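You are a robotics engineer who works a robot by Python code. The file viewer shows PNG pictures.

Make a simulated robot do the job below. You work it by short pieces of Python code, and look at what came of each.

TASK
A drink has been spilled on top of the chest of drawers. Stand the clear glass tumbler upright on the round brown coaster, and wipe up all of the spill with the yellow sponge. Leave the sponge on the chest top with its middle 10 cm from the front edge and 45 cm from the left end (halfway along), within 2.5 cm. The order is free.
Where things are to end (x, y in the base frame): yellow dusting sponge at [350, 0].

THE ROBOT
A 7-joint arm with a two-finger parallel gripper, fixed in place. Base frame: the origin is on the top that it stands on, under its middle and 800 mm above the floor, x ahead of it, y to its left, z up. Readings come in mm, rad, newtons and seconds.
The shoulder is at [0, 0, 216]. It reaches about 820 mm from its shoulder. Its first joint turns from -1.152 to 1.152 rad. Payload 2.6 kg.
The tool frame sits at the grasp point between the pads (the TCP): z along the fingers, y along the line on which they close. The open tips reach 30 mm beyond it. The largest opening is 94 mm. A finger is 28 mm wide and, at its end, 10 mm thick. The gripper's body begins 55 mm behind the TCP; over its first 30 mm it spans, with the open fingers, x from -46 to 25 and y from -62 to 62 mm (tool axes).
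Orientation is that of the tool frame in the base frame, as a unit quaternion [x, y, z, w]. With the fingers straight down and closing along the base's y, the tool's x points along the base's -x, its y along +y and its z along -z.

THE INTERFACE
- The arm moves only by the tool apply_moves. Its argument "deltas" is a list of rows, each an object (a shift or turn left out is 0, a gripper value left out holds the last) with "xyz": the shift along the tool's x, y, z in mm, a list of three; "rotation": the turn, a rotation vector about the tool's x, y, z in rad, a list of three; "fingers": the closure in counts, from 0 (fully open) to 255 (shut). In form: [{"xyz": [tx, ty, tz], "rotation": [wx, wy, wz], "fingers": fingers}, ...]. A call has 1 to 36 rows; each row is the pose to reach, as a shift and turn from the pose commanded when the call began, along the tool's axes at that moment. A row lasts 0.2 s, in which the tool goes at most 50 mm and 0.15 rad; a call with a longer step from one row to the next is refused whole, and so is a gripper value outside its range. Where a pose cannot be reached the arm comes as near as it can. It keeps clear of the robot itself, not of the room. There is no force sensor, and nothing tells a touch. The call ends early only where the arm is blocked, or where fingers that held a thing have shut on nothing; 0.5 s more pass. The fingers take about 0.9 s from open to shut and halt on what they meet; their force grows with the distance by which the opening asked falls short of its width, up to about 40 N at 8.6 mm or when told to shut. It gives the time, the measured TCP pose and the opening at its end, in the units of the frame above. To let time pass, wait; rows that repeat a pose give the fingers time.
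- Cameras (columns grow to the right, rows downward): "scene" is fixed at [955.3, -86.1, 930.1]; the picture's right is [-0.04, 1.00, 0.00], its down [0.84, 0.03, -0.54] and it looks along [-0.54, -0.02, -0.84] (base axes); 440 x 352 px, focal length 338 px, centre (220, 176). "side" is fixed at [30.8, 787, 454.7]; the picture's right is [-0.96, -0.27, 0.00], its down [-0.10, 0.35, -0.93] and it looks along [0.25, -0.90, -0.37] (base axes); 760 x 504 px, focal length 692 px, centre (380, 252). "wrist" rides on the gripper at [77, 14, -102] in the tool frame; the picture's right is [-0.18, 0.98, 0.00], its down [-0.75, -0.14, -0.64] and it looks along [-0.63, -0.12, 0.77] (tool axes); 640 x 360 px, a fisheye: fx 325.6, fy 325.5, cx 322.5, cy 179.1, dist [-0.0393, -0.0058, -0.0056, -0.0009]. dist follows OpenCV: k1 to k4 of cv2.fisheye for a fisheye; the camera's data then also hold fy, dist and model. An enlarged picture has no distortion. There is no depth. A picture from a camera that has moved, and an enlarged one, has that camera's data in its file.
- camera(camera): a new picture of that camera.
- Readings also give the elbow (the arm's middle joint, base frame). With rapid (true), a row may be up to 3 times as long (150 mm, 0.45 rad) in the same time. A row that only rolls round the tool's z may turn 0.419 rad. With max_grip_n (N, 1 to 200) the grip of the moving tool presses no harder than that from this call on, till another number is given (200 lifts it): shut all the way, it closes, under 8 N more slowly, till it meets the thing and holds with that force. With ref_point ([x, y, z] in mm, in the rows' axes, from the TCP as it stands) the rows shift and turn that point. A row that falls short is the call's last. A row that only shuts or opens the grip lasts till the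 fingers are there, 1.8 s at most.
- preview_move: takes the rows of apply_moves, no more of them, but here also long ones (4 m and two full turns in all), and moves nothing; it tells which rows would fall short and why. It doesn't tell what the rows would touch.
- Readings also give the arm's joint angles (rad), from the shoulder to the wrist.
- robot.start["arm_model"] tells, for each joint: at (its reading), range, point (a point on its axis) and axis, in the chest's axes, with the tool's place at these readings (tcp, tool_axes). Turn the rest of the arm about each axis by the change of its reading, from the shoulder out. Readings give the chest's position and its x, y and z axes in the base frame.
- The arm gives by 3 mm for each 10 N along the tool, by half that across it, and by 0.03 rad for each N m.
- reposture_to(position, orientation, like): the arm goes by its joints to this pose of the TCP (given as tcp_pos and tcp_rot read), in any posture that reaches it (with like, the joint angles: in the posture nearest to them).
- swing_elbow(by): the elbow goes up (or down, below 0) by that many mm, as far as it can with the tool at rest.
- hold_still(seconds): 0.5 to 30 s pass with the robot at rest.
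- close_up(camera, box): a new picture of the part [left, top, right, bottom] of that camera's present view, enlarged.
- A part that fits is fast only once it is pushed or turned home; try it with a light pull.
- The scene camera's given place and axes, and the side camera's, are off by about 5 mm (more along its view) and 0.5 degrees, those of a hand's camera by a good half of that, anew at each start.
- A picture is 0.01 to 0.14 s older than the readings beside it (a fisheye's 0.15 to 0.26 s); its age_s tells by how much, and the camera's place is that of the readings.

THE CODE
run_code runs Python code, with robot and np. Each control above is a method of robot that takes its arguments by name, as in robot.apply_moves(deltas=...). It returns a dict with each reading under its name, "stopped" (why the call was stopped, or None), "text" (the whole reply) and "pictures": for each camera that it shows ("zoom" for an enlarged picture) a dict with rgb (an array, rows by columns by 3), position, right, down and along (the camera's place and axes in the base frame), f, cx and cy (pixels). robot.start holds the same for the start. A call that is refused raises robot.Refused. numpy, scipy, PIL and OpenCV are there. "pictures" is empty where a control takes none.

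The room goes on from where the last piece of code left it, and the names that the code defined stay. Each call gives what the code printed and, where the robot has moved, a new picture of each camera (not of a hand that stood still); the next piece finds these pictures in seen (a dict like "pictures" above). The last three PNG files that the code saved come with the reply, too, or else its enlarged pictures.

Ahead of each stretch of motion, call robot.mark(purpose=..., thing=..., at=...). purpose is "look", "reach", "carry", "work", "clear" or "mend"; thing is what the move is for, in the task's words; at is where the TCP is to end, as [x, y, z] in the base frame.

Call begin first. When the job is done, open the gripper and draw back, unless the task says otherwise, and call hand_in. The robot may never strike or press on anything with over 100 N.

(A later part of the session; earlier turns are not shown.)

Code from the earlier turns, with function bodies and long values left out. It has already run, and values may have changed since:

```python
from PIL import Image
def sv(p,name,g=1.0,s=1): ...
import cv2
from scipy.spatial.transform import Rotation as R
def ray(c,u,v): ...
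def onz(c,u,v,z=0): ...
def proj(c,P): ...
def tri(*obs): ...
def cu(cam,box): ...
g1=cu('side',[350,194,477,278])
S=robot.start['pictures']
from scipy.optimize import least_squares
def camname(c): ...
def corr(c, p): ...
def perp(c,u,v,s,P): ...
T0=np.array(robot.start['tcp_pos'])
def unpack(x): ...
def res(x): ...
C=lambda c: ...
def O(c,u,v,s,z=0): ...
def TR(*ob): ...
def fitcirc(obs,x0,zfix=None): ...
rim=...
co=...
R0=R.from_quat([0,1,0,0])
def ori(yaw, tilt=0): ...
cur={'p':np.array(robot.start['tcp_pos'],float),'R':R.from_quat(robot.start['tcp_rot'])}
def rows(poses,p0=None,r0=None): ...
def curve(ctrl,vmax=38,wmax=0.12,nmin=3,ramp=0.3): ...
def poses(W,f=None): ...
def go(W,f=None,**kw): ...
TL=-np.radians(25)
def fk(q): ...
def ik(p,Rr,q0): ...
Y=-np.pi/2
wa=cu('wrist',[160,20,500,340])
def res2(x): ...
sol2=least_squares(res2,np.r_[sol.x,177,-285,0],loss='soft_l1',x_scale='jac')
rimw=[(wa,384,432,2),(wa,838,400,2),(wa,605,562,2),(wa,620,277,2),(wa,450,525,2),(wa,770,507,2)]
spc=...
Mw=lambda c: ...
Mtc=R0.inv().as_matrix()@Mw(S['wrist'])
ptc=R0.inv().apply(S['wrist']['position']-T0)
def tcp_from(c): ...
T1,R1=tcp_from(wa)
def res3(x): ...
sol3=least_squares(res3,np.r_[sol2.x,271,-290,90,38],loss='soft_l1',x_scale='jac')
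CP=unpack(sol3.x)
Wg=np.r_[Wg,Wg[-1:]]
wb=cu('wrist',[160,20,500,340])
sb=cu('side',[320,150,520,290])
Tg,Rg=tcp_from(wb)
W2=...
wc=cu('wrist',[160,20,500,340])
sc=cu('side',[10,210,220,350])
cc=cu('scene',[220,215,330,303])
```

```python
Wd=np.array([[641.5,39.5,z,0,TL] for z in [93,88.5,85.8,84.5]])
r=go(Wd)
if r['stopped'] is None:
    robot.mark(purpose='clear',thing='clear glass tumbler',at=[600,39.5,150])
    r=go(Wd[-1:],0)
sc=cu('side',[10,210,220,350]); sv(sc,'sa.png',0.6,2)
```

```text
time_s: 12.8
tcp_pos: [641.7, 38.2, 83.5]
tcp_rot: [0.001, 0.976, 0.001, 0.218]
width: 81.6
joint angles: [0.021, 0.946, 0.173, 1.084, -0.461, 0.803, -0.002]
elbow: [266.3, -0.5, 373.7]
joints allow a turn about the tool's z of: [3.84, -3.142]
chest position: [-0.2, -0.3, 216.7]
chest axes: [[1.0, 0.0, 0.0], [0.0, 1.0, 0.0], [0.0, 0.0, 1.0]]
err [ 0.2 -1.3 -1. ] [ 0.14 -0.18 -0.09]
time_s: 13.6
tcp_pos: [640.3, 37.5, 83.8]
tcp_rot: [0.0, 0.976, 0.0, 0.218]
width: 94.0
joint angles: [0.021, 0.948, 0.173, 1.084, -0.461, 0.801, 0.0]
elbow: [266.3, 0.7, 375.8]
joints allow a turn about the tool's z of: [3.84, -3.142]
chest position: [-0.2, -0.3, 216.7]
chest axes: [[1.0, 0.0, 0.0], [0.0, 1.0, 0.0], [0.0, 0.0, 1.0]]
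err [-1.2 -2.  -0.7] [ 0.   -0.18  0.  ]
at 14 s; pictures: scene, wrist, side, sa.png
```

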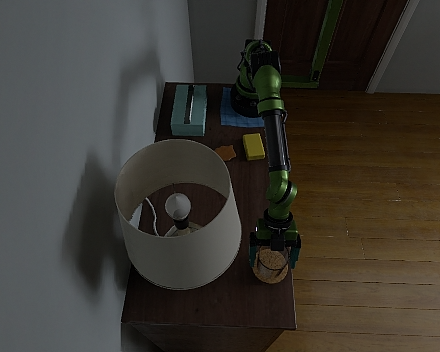

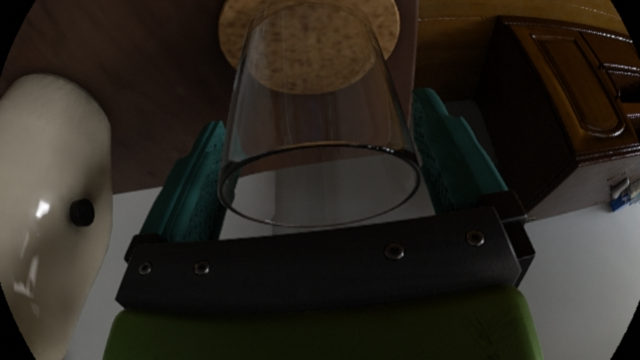

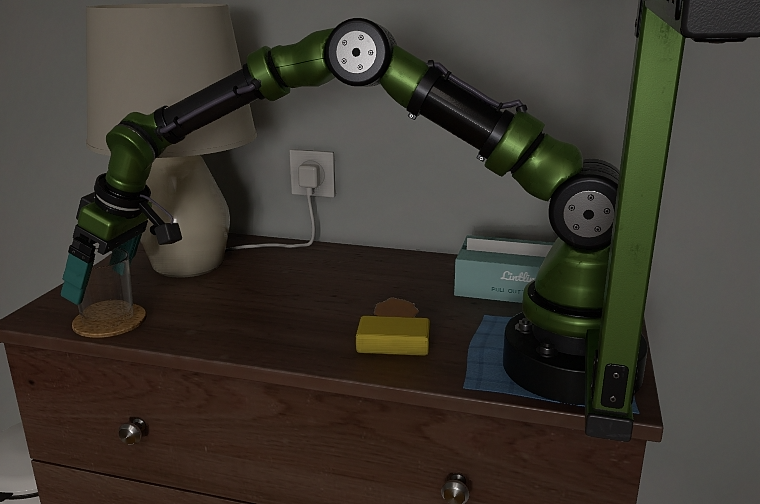

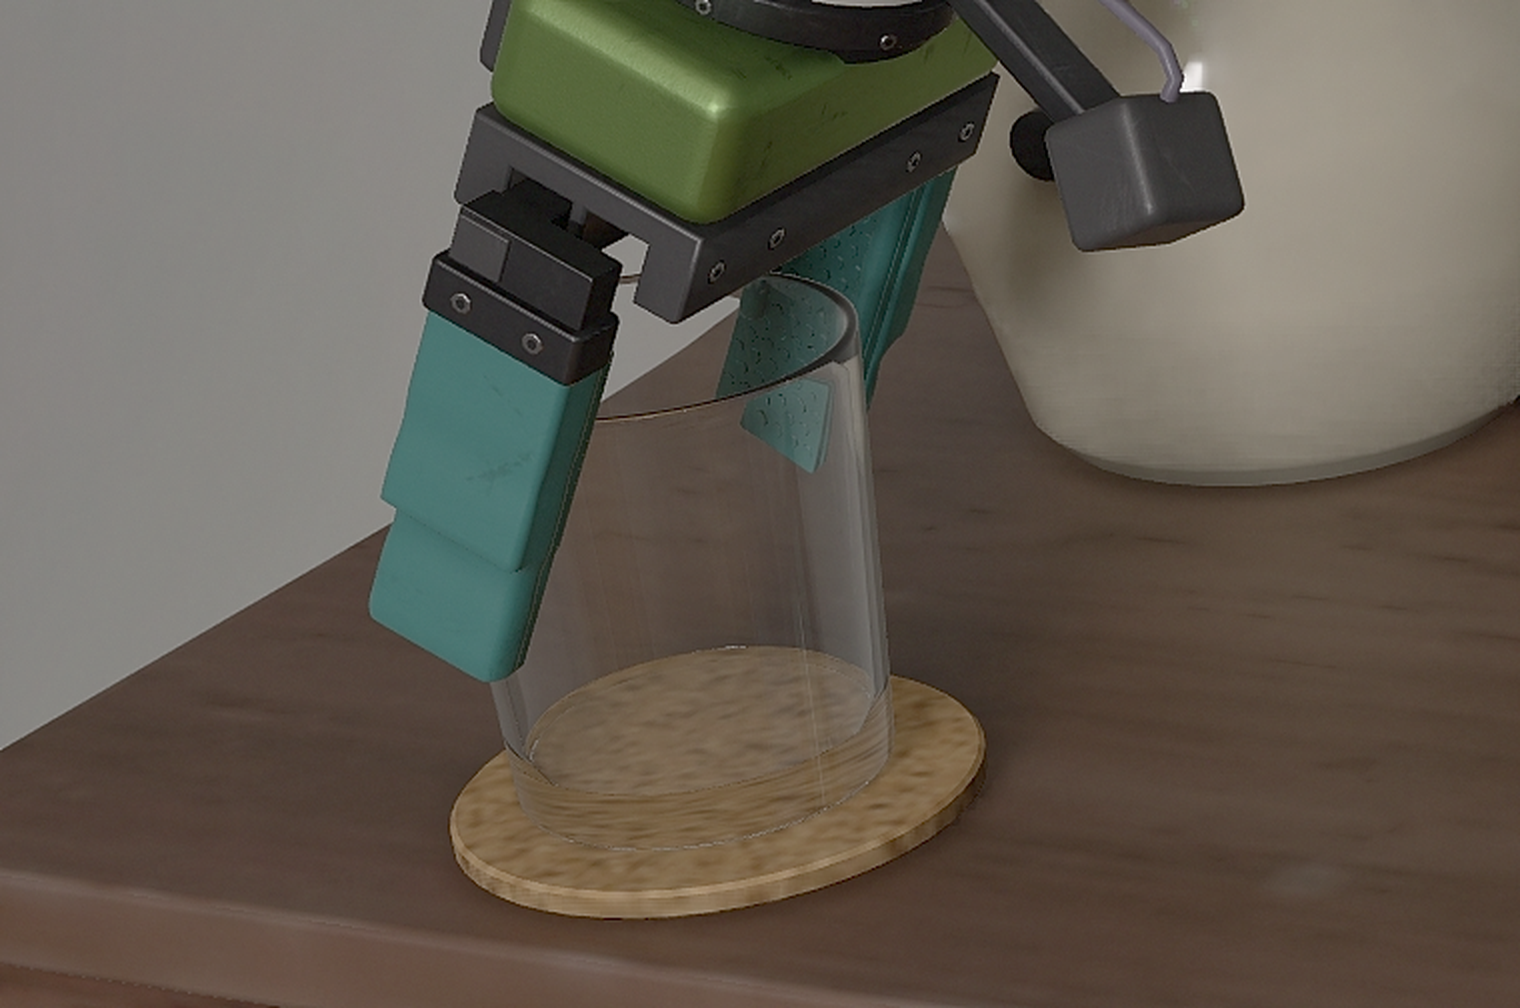

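```python
YS=0.171
Wc=curve([cur['w'],[626,39.5,120,0,TL],[600,39.5,150,0,TL]],vmax=32,ramp=0.25)
Ws=curve([Wc[-1],[500,39.5,165,0.03,TL*0.8],[260,3,140,YS,0],[231.5,1.5,76,YS,0]],vmax=42,ramp=0.22)
pv=robot.preview_move(deltas=rows(poses(np.r_[Wc,Ws,[[231.5,1.5,37,YS,0],[250,-50,35,0,0],[250,-150,35,0,0],[350,0,37,0,0]]])))['text'];print(pv)
if 'every row' in pv:
    r=go(Wc)
    robot.mark(purpose='reach',thing='yellow sponge',at=[231.5,1,38])
    r=go(Ws)
    wd=cu('wrist',[160,0,500,250]); sv(wd,'wa.png',0.55,2)
    sd=cu('side',[300,240,490,366]); sv(sd,'sa.png',0.6,2)
    print(tcp_from(wd)[0])
```

```text
every row is in reach
time_s: 14.8
tcp_pos: [599.3, 38.0, 150.7]
tcp_rot: [0.0, 0.976, 0.001, 0.219]
width: 94.0
joint angles: [0.04, 0.709, 0.183, 1.297, -0.443, 0.829, -0.003]
elbow: [223.5, -5.5, 431.3]
joints allow a turn about the tool's z of: [4.014, -3.316]
chest position: [-0.2, -0.3, 216.7]
chest axes: [[1.0, 0.0, 0.0], [0.0, 1.0, 0.0], [0.0, 0.0, 1.0]]
err [-0.7 -1.5  0.7] [ 0.11 -0.29  0.02]
time_s: 17.6
tcp_pos: [231.6, 2.0, 76.2]
tcp_rot: [-0.084, 0.996, -0.002, -0.001]
width: 94.0
joint angles: [0.239, 0.052, 0.253, 2.532, -0.197, 0.649, -0.297]
elbow: [44.6, -3.3, 527.0]
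joints allow a turn about the tool's z of: [3.316, -2.618]
chest position: [-0.2, -0.3, 216.7]
chest axes: [[1.0, 0.0, 0.0], [0.0, 1.0, 0.0], [0.0, 0.0, 1.0]]
err [0.1 0.5 0.2] [-0.24  0.09 -0.16]
[230.63   2.07  76.11]
at 18 s; pictures: scene, wrist, side, wa.png, sa.png
```

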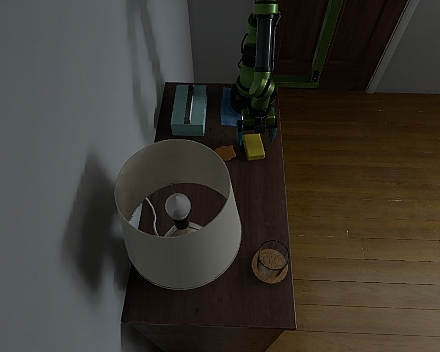

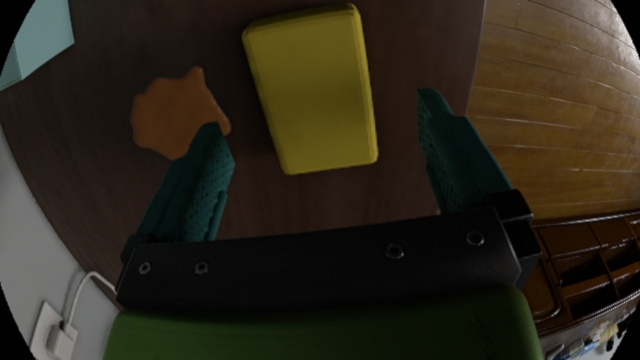

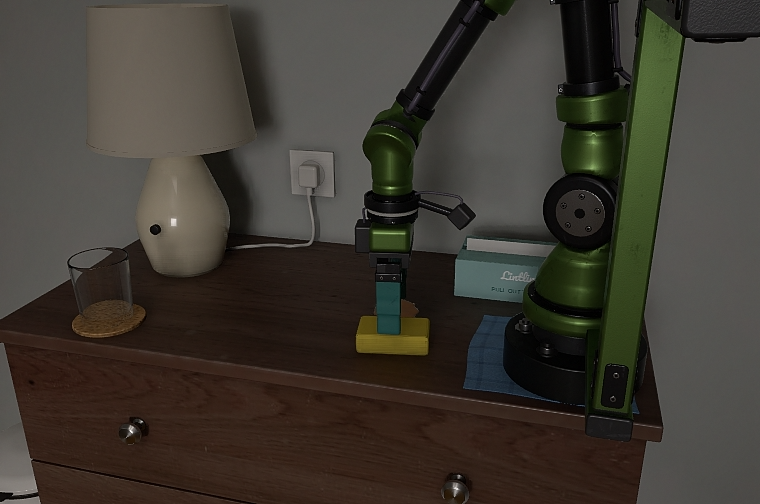

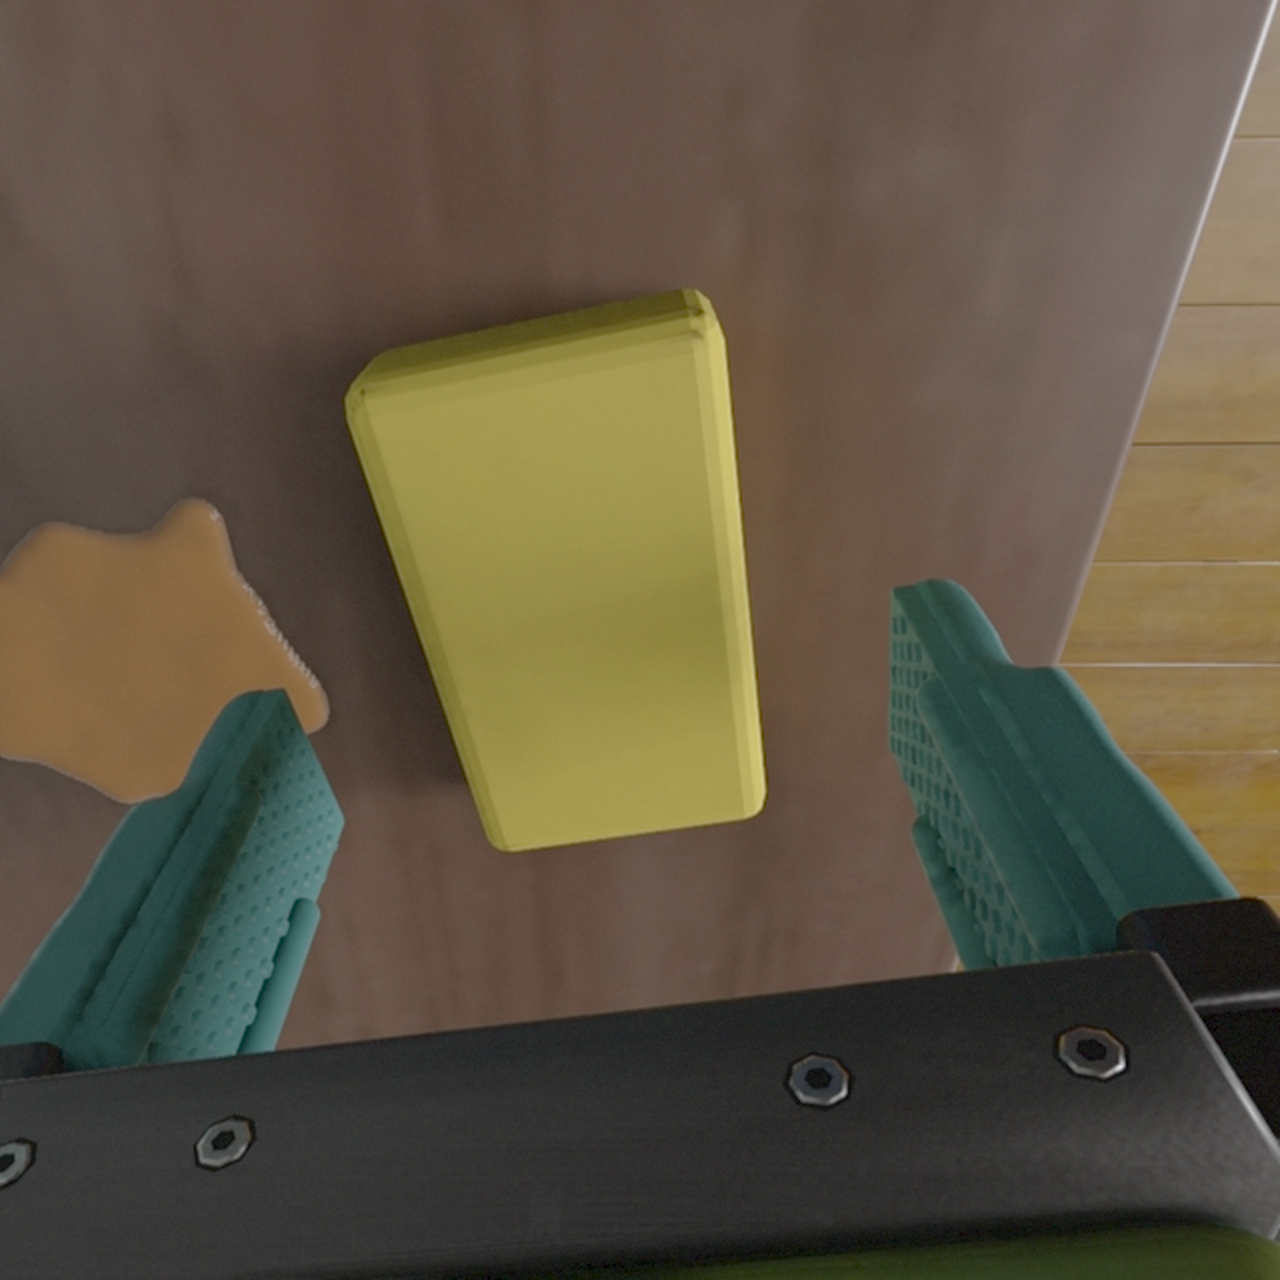

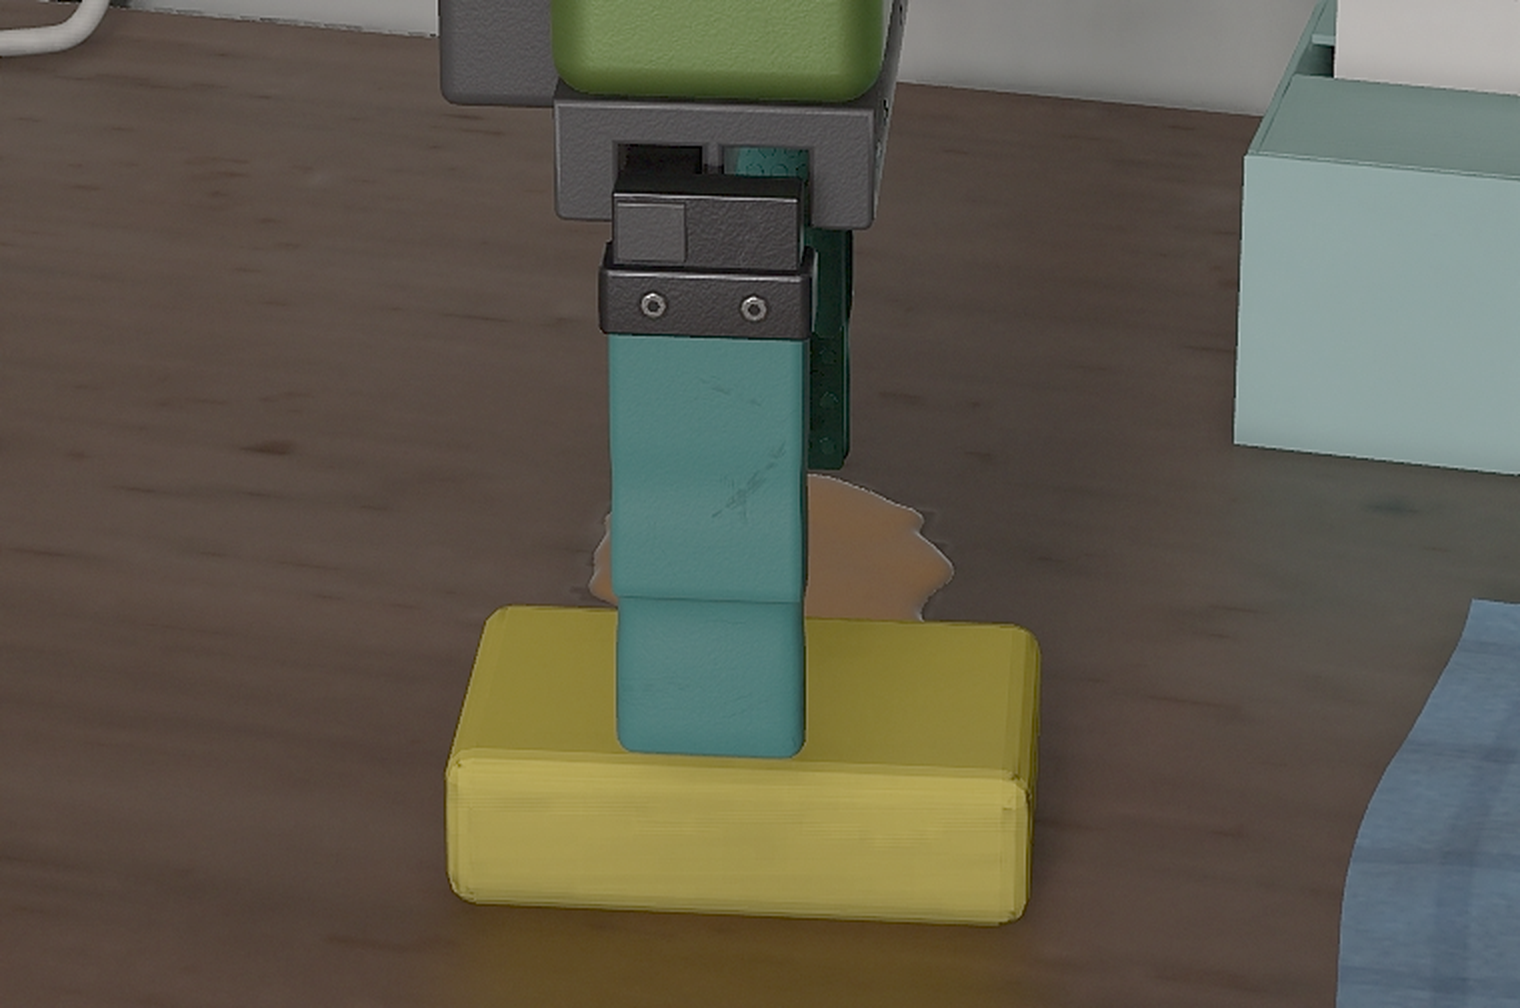

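```python
for n,(u,v) in {'x+y+':(762,815),'x+y-':(497,851),'x-y-':(352,400),'x-y+':(712,316)}.items():
    print(n,O(wd,u,v,2,26.5),TR(*(spc[n]+[(wd,u,v,2)]))[0])
def ortho(c,x0,x1,y0,y1,z=0,s=4):
    xs=np.arange(x0,x1,1/s);ys=np.arange(y0,y1,1/s)
    X,Yy=np.meshgrid(xs,ys,indexing='ij')
    p=proj(C(c),np.c_[X.ravel(),Yy.ravel(),np.full(X.size,z)]).reshape(X.shape+(2,)).astype(np.float32)-0.5
    im=cv2.remap(c['rgb'],p[...,0],p[...,1],cv2.INTER_CUBIC)
    im=(255*(im/255.)**0.55).astype(np.uint8).copy()
    for x in range(int(np.ceil(x0/20))*20,x1,20):
        cv2.putText(im,str(x),(2,int((x-x0)*s)+4),0,0.4,(255,255,255))
        for y in range(int(np.ceil(y0/20))*20,y1,20): cv2.circle(im,(int((y-y0)*s),int((x-x0)*s)),1,(0,255,255),-1)
    for y in range(int(np.ceil(y0/20))*20,y1,20): cv2.putText(im,str(y),(int((y-y0)*s)-15,12),0,0.4,(255,255,255))
    return im
we=cu('wrist',[60,0,300,220])
Image.fromarray(ortho(we,150,350,-200,60)).save('o1.png')
se=cu('side',[200,220,500,400]); sv(se,'sa.png',0.55,2)
```

```text
x+y+ [266.28  35.87  26.5 ] [271.07  36.81  24.63]
x+y- [275.76 -19.41  26.5 ] [280.99 -19.61  23.81]
x-y- [187.14 -34.55  26.5 ] [189.42 -34.83  25.02]
x-y+ [176.21  19.35  26.5 ] [179.69  20.37  25.59]
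at 18 s; pictures: o1.png, sa.png
```

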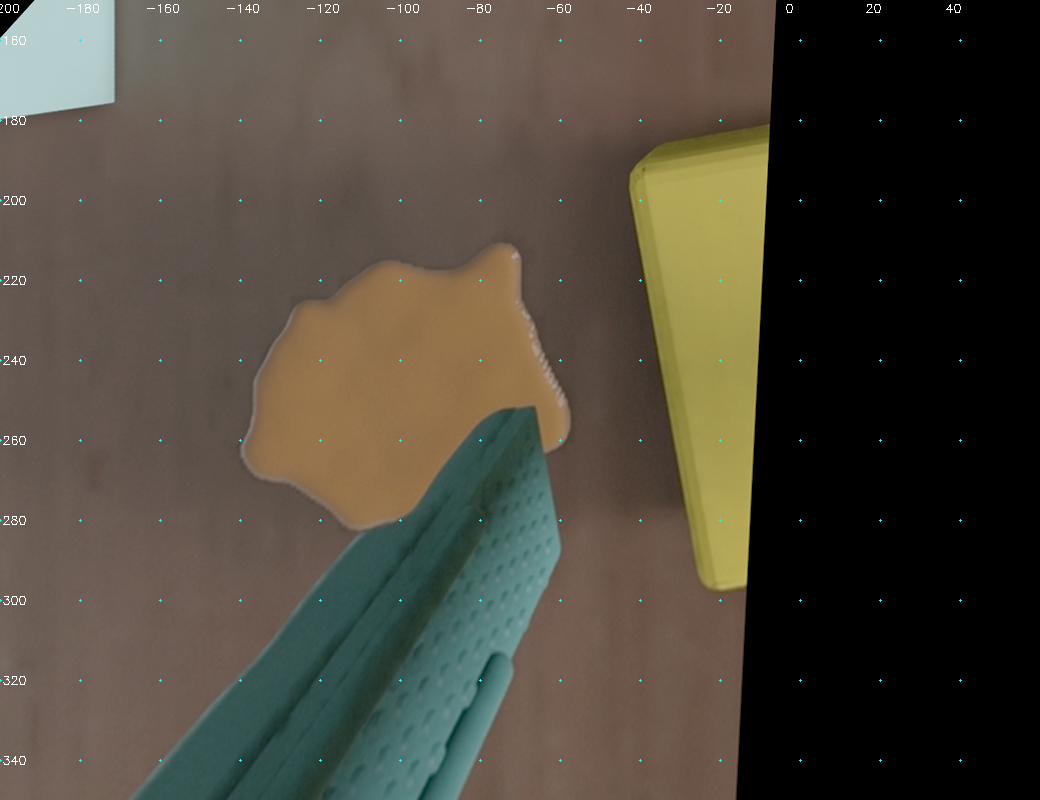

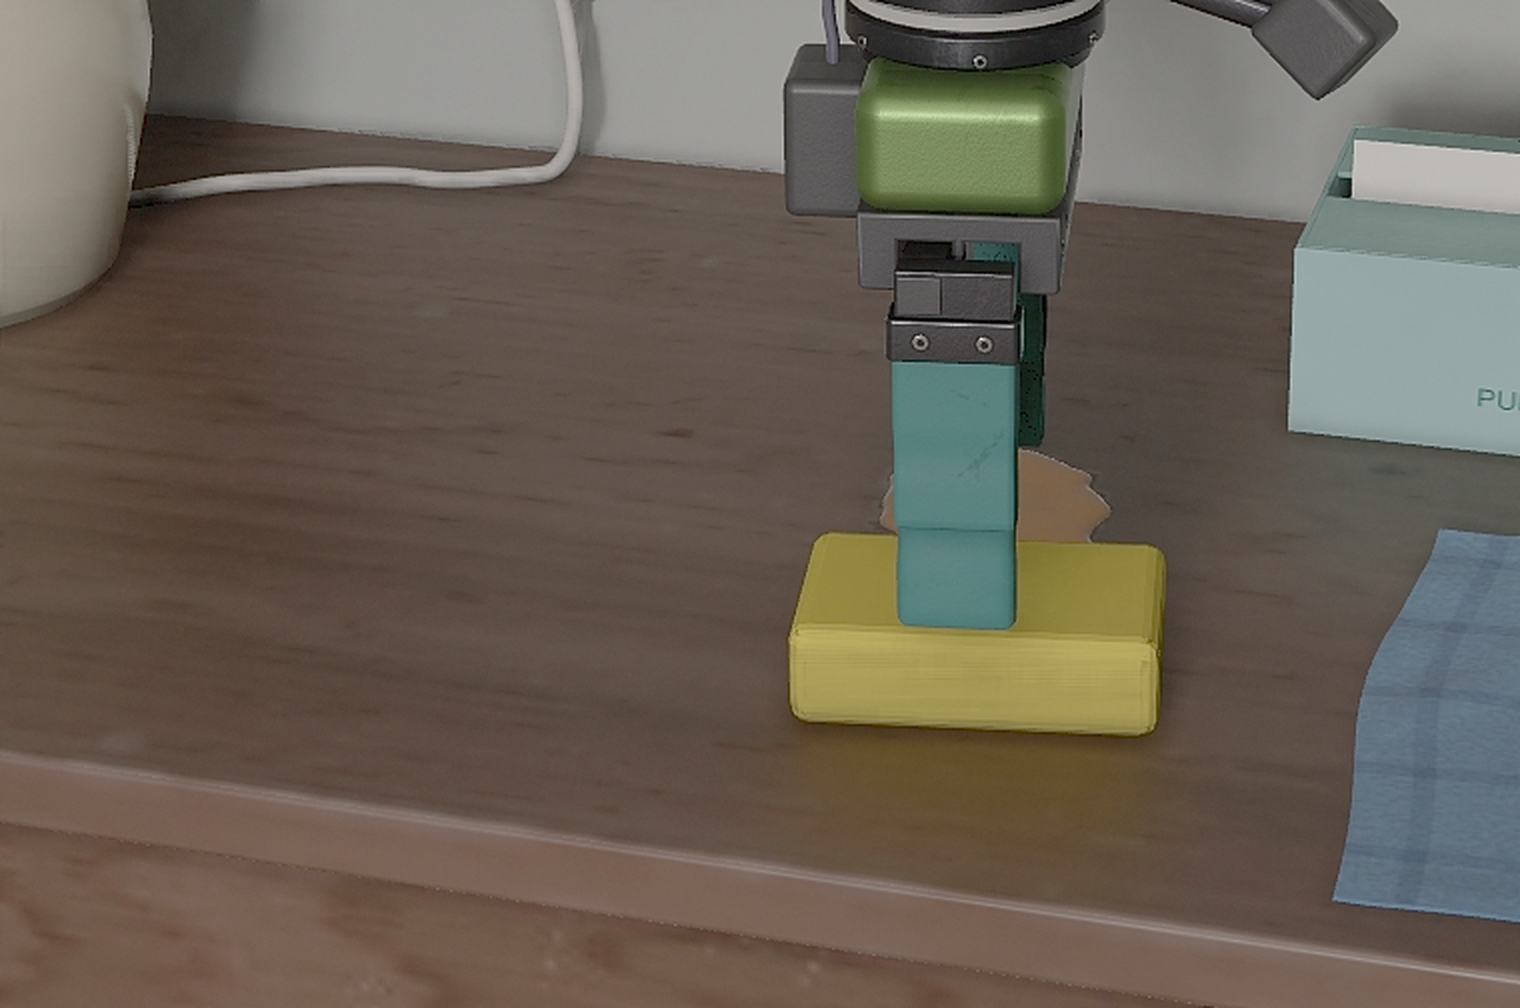

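```python
Wg=curve([cur['w'],[231.5,0.5,38,YS,0]],vmax=16,ramp=0.35)
Wg=np.r_[Wg,Wg[-1:]]
r=go(Wg,[25]*(len(Wg)-1)+[255],max_grip_n=15)
wd=cu('wrist',[160,0,500,250]); sv(wd,'wa.png',0.55,2)
sd=cu('side',[300,240,490,366]); sv(sd,'sa.png',0.6,2)
print(tcp_from(wd)[0])
```

```text
time_s: 24.3
tcp_pos: [230.8, -1.0, 37.0]
tcp_rot: [-0.084, 0.996, -0.002, -0.002]
width: 32.8
joint angles: [0.209, 0.206, 0.222, 2.555, -0.241, 0.452, -0.159]
elbow: [88.9, -11.8, 515.5]
joints allow a turn about the tool's z of: [4.189, -3.491]
chest position: [-0.2, -0.3, 216.7]
chest axes: [[1.0, 0.0, 0.0], [0.0, 1.0, 0.0], [0.0, 0.0, 1.0]]
err [-0.7 -1.5 -1. ] [-0.25  0.21 -0.16]
[229.77   1.36  36.91]
at 24 s; pictures: scene, wrist, side, wa.png, sa.png
```

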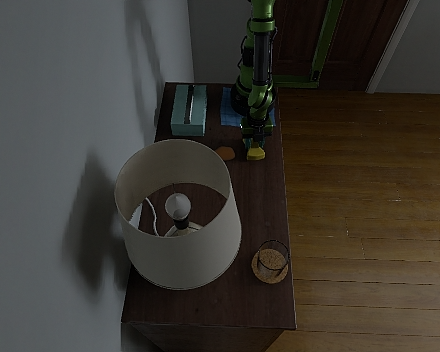

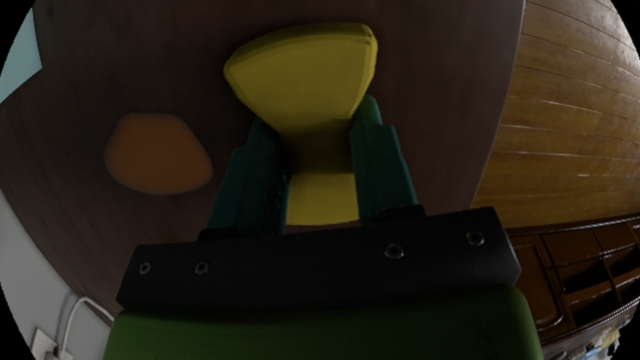

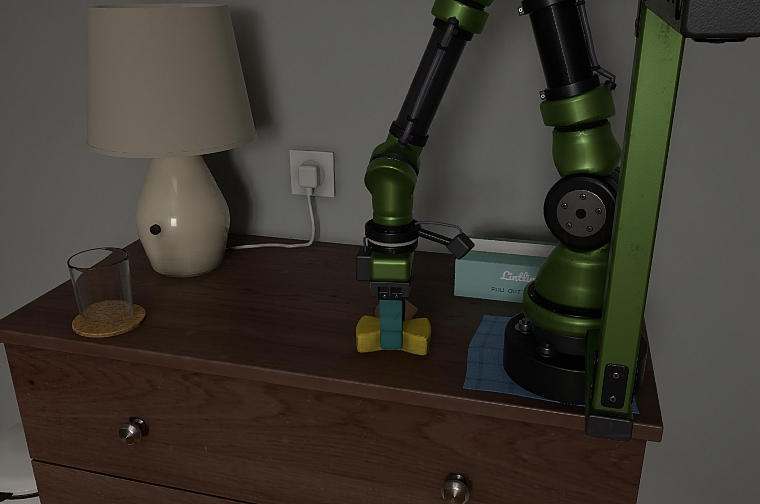

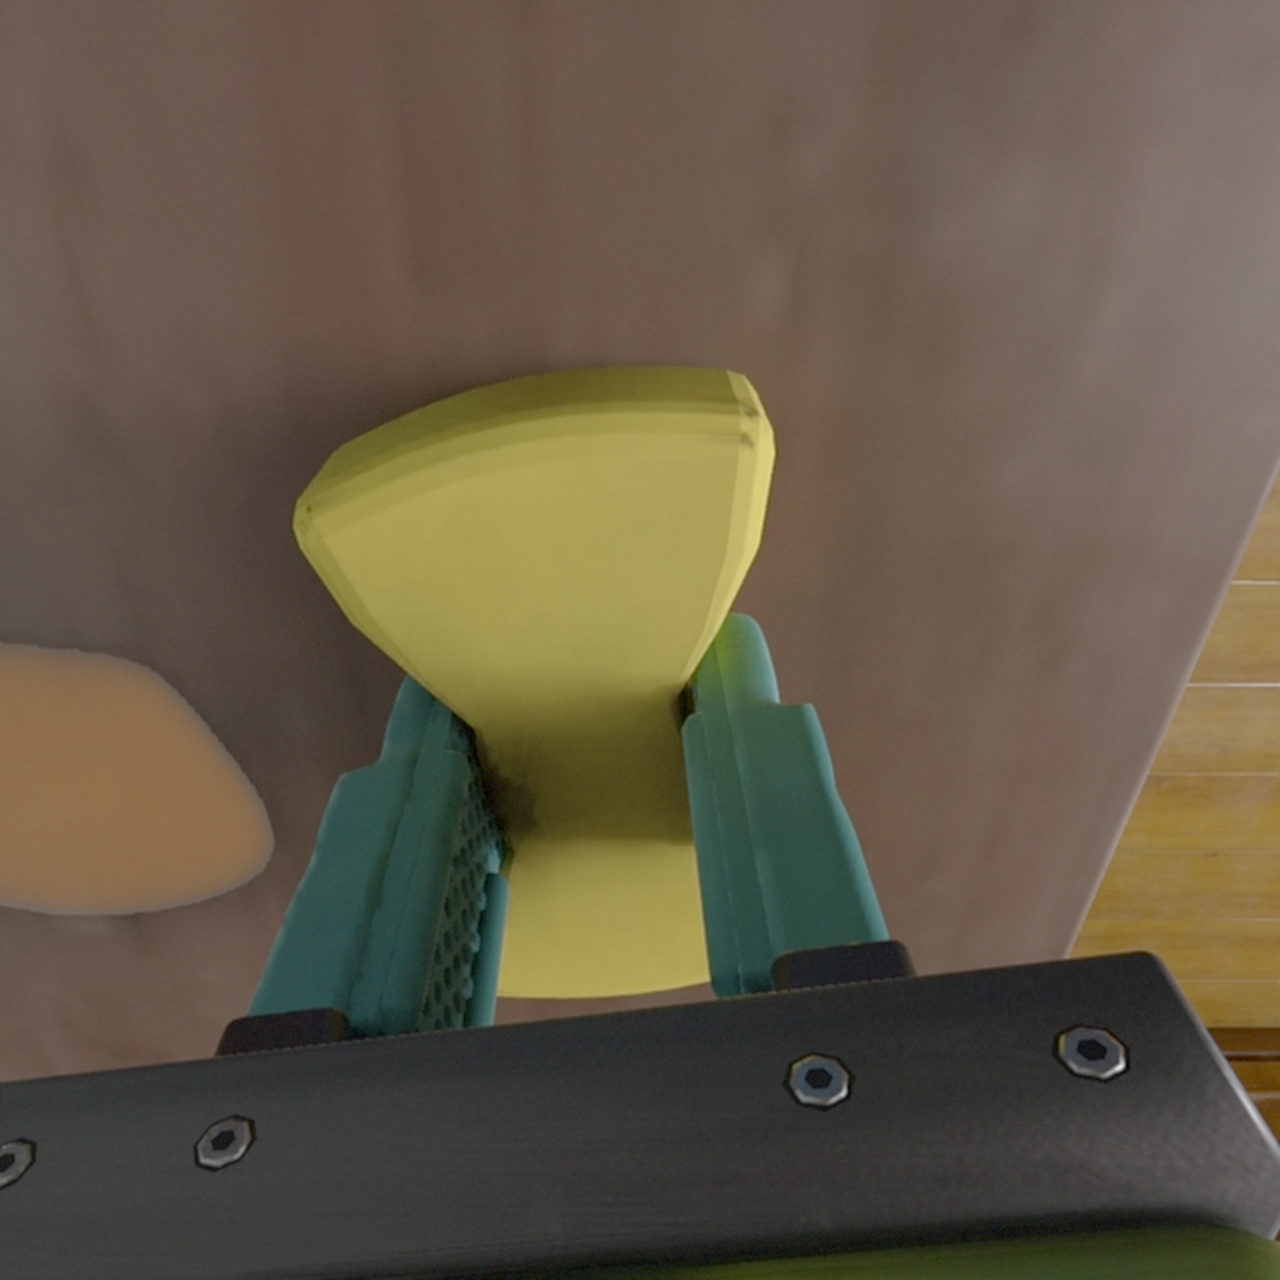

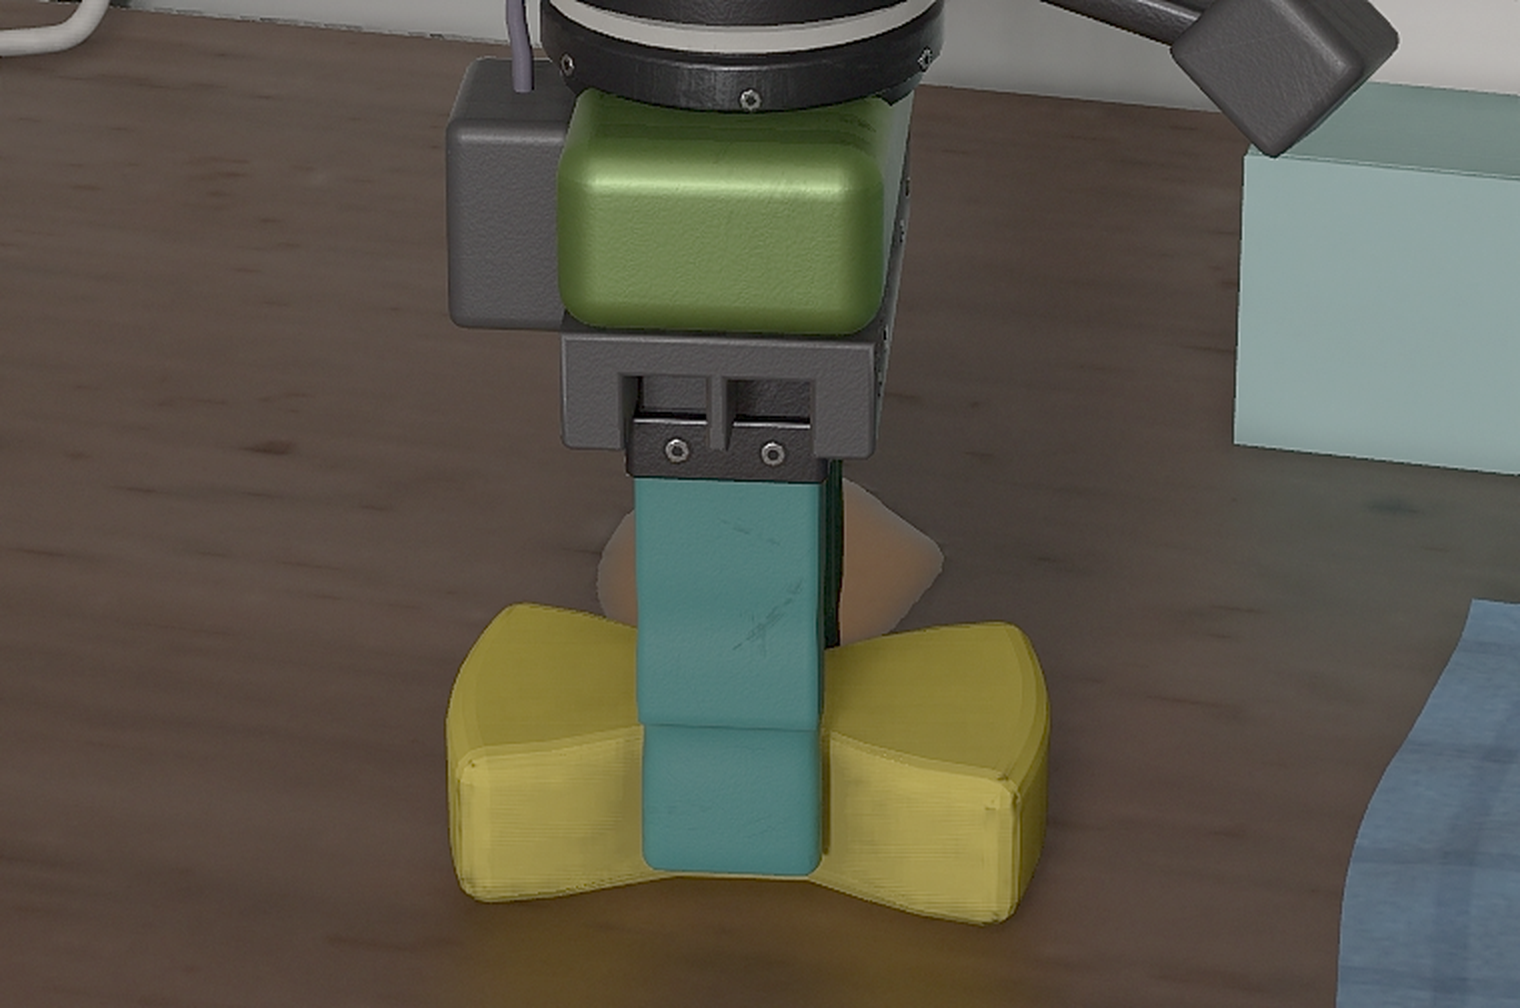

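```python
robot.mark(purpose='work',thing='spill, with the yellow sponge',at=[249,-160,35.5])
ZW=35.5
Ww=curve([cur['w'],[240,-8,36.5,0.12,0],[249,-25,ZW,0.03,0],[249,-50,ZW,0,0],[249,-100,ZW,0,0],[249,-160,ZW,0,0]],vmax=8,ramp=0.08)
print(len(Ww))
r=go(Ww)
def look():
    global wd,sd
    wd=cu('wrist',[110,0,530,300]); sv(wd,'wa.png',0.55,2)
    sd=cu('side',[300,240,490,366]); sv(sd,'sa.png',0.6,2)
    cd=cu('scene',[180,110,280,190]); sv(cd,'ca.png',0.6,3)
    print(tcp_from(wd)[0])
look()
```

```text
23
time_s: 29.4
tcp_pos: [248.5, -160.4, 35.5]
tcp_rot: [-0.001, 1.0, 0.0, 0.002]
width: 28.2
joint angles: [0.716, 0.342, 0.15, 2.33, -0.246, 0.548, -0.621]
elbow: [98.4, -81.0, 496.1]
joints allow a turn about the tool's z of: [5.934, -2.618]
chest position: [-0.2, -0.3, 216.7]
chest axes: [[1.0, 0.0, 0.0], [0.0, 1.0, 0.0], [0.0, 0.0, 1.0]]
err [-0.5 -0.4  0. ] [ 0.   -0.23  0.11]
[ 248.08 -159.7    35.19]
at 29 s; pictures: scene, wrist, side, wa.png, sa.png, ca.png
```

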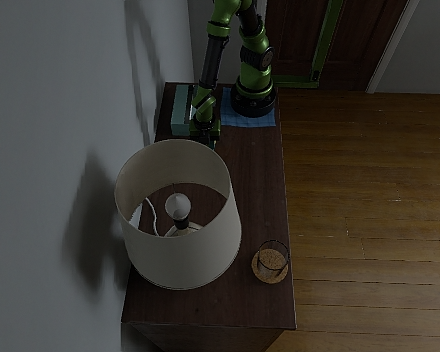

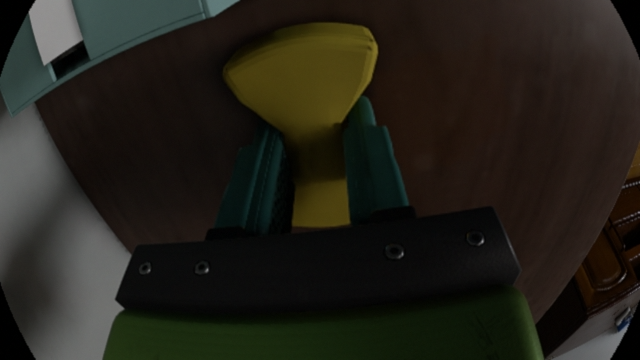

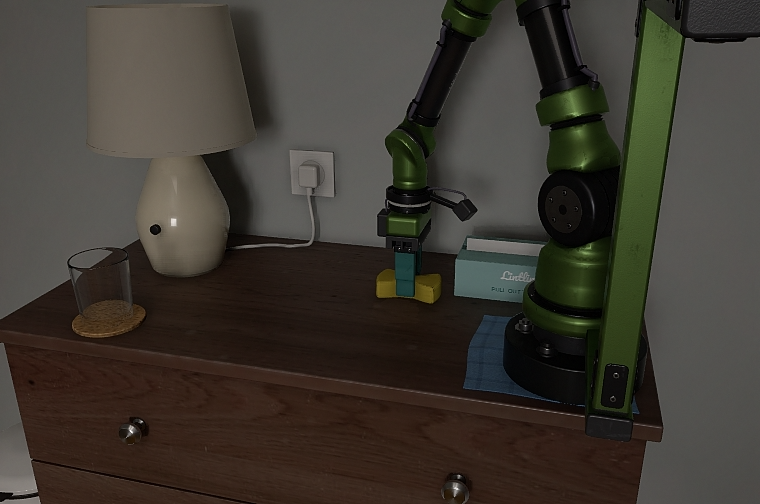

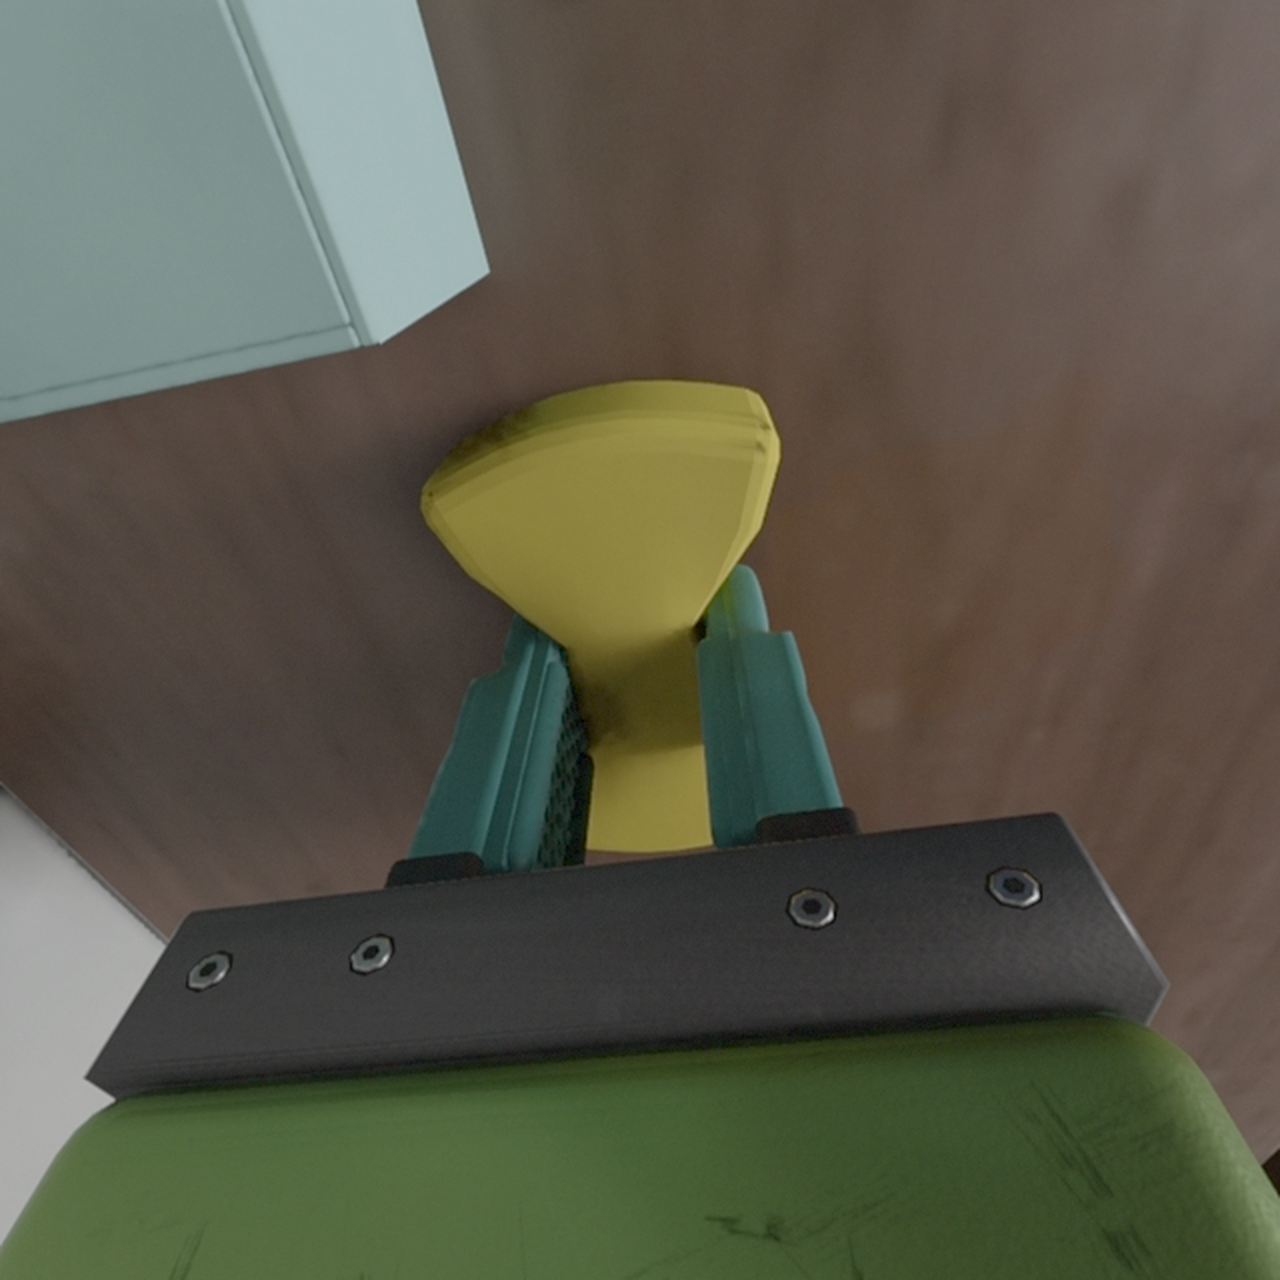

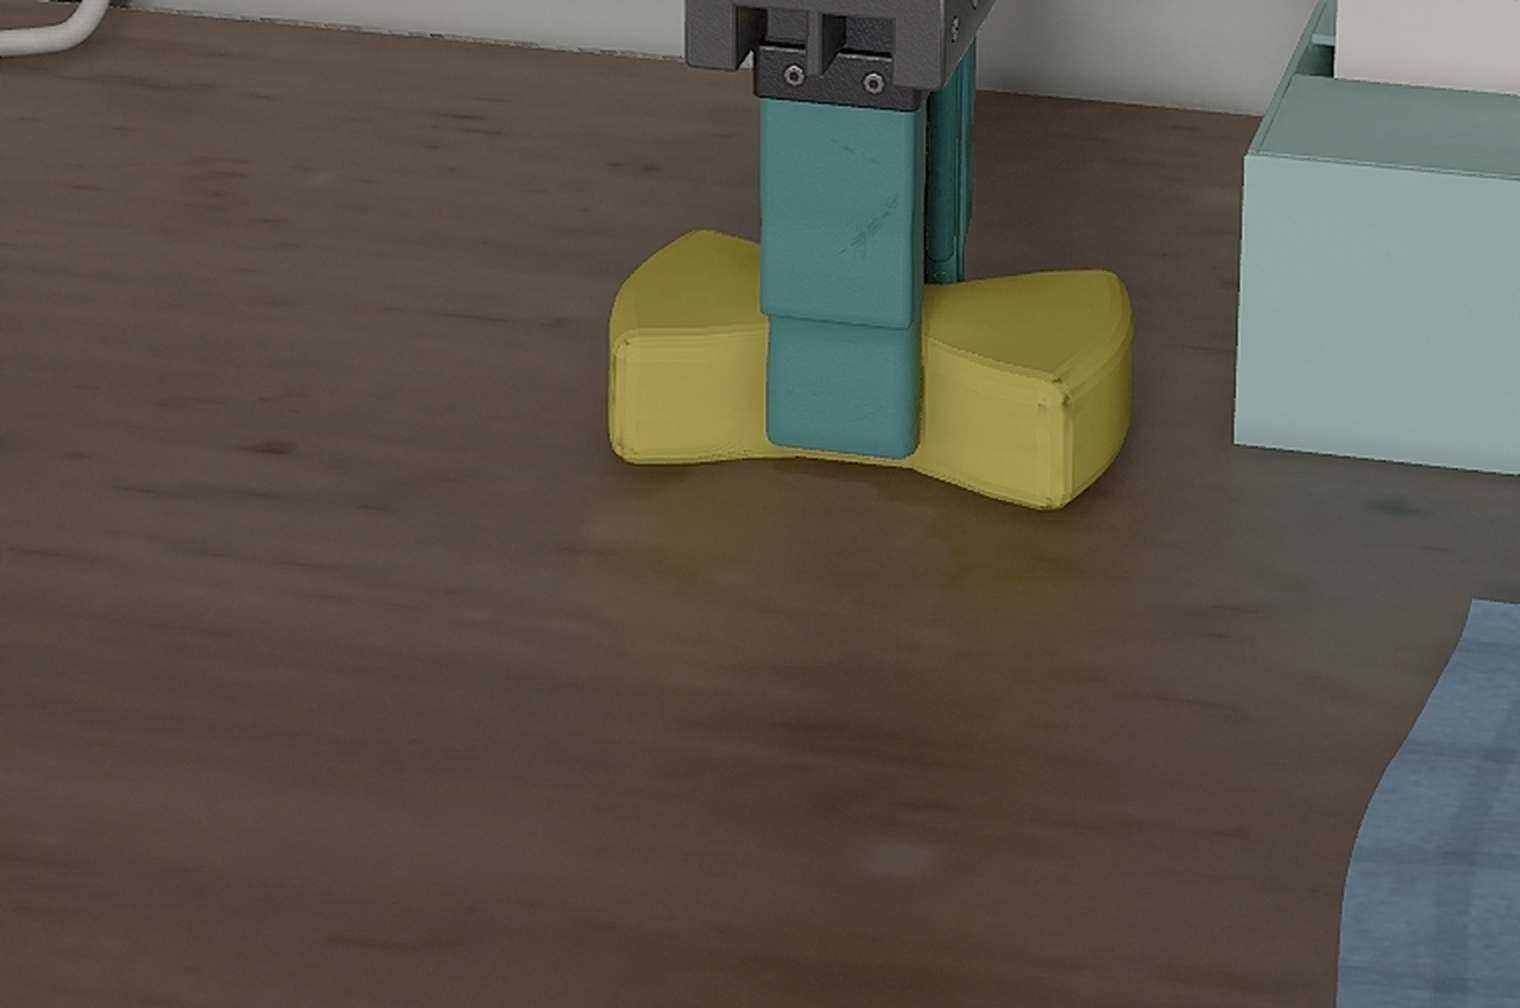

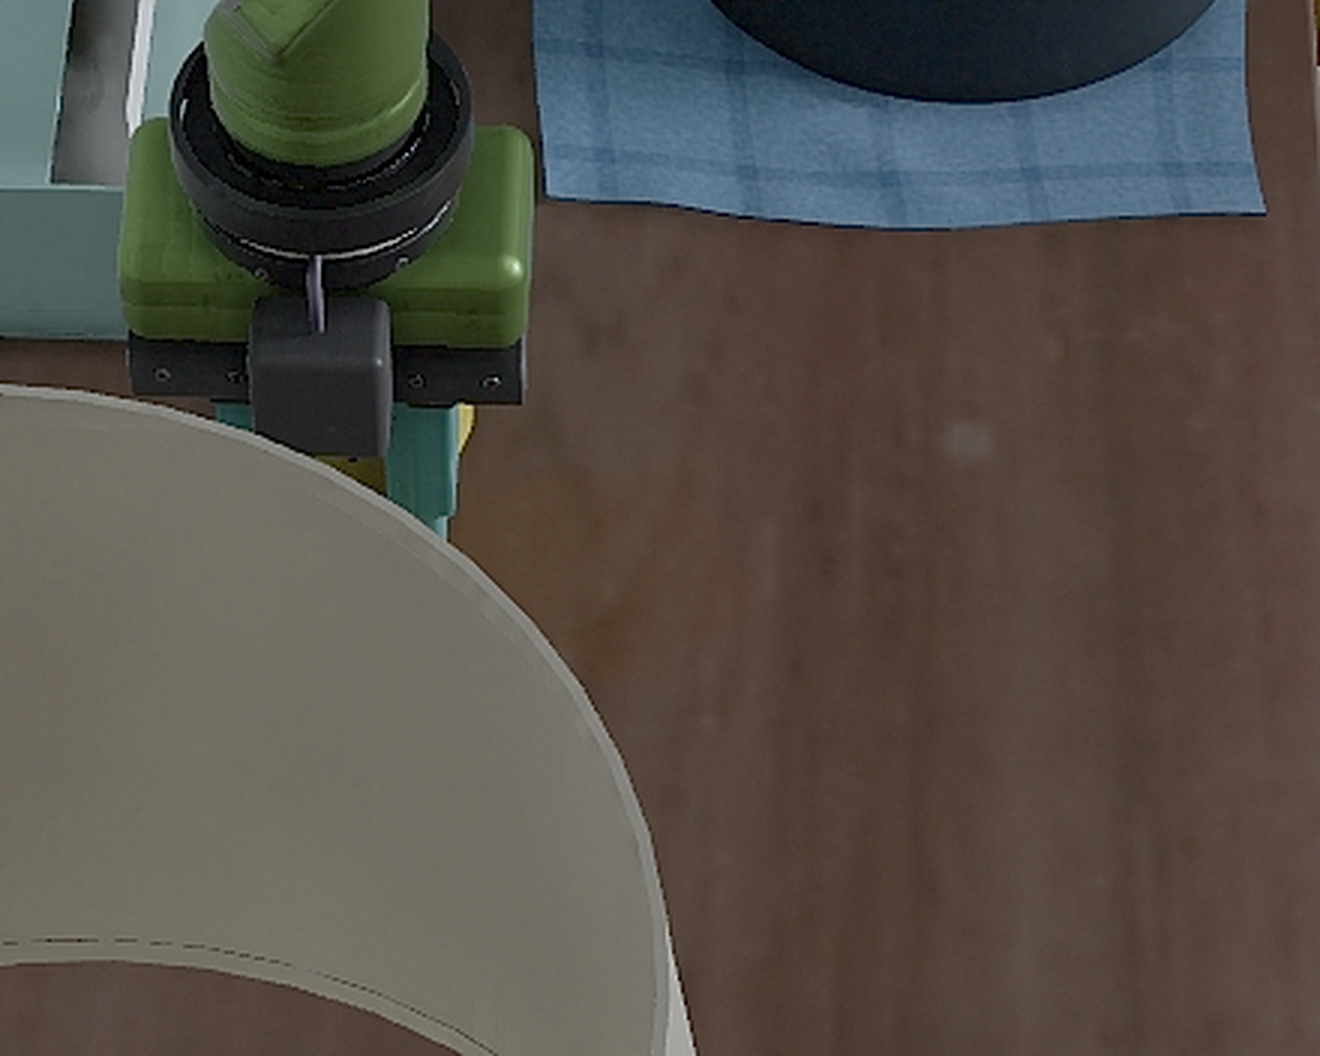

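```python
def chroma(c,name,s=2,lo=None,hi=None):
    a=cv2.GaussianBlur(c['rgb'].astype(np.float32),(0,0),2.0)+1
    m=np.log(a[...,0]/a[...,2])
    med=np.median(m); lo=med-0.25 if lo is None else lo; hi=med+0.45 if hi is None else hi
    im=cv2.applyColorMap((np.clip((m-lo)/(hi-lo),0,1)*255).astype(np.uint8),cv2.COLORMAP_TURBO)[...,::-1]
    Image.fromarray(im).resize((im.shape[1]*s,im.shape[0]*s)).save(name)
cA=cu('scene',[204,120,277,178]); chroma(cA,'ch0.png')
robot.mark(purpose='work',thing='spill, with the yellow sponge',at=[249,-25,34.5])
ZW=34.5
Ww=curve([cur['w'],[249,-150,ZW,0,0],[249,-130,ZW,0,0],[249,-80,ZW,0,0],[249,-25,ZW,0,0]],vmax=9,ramp=0.1)
r=go(Ww)
cB=cu('scene',[204,120,277,178]); chroma(cB,'ch1.png')
wd=cu('wrist',[40,20,340,260]); sv(wd,'wa.png',0.55,2)
```

```text
time_s: 33.1
tcp_pos: [248.1, -27.2, 34.8]
tcp_rot: [-0.001, 1.0, -0.001, 0.003]
width: 28.2
joint angles: [0.293, 0.253, 0.194, 2.494, -0.246, 0.459, -0.105]
elbow: [98.1, -23.8, 508.5]
joints allow a turn about the tool's z of: [4.538, -3.491]
chest position: [-0.2, -0.3, 216.7]
chest axes: [[1.0, 0.0, 0.0], [0.0, 1.0, 0.0], [0.0, 0.0, 1.0]]
err [-0.9 -2.2  0.3] [-0.11 -0.34  0.11]
at 33 s; pictures: scene, wrist, side, ch0.png, ch1.png, wa.png
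```

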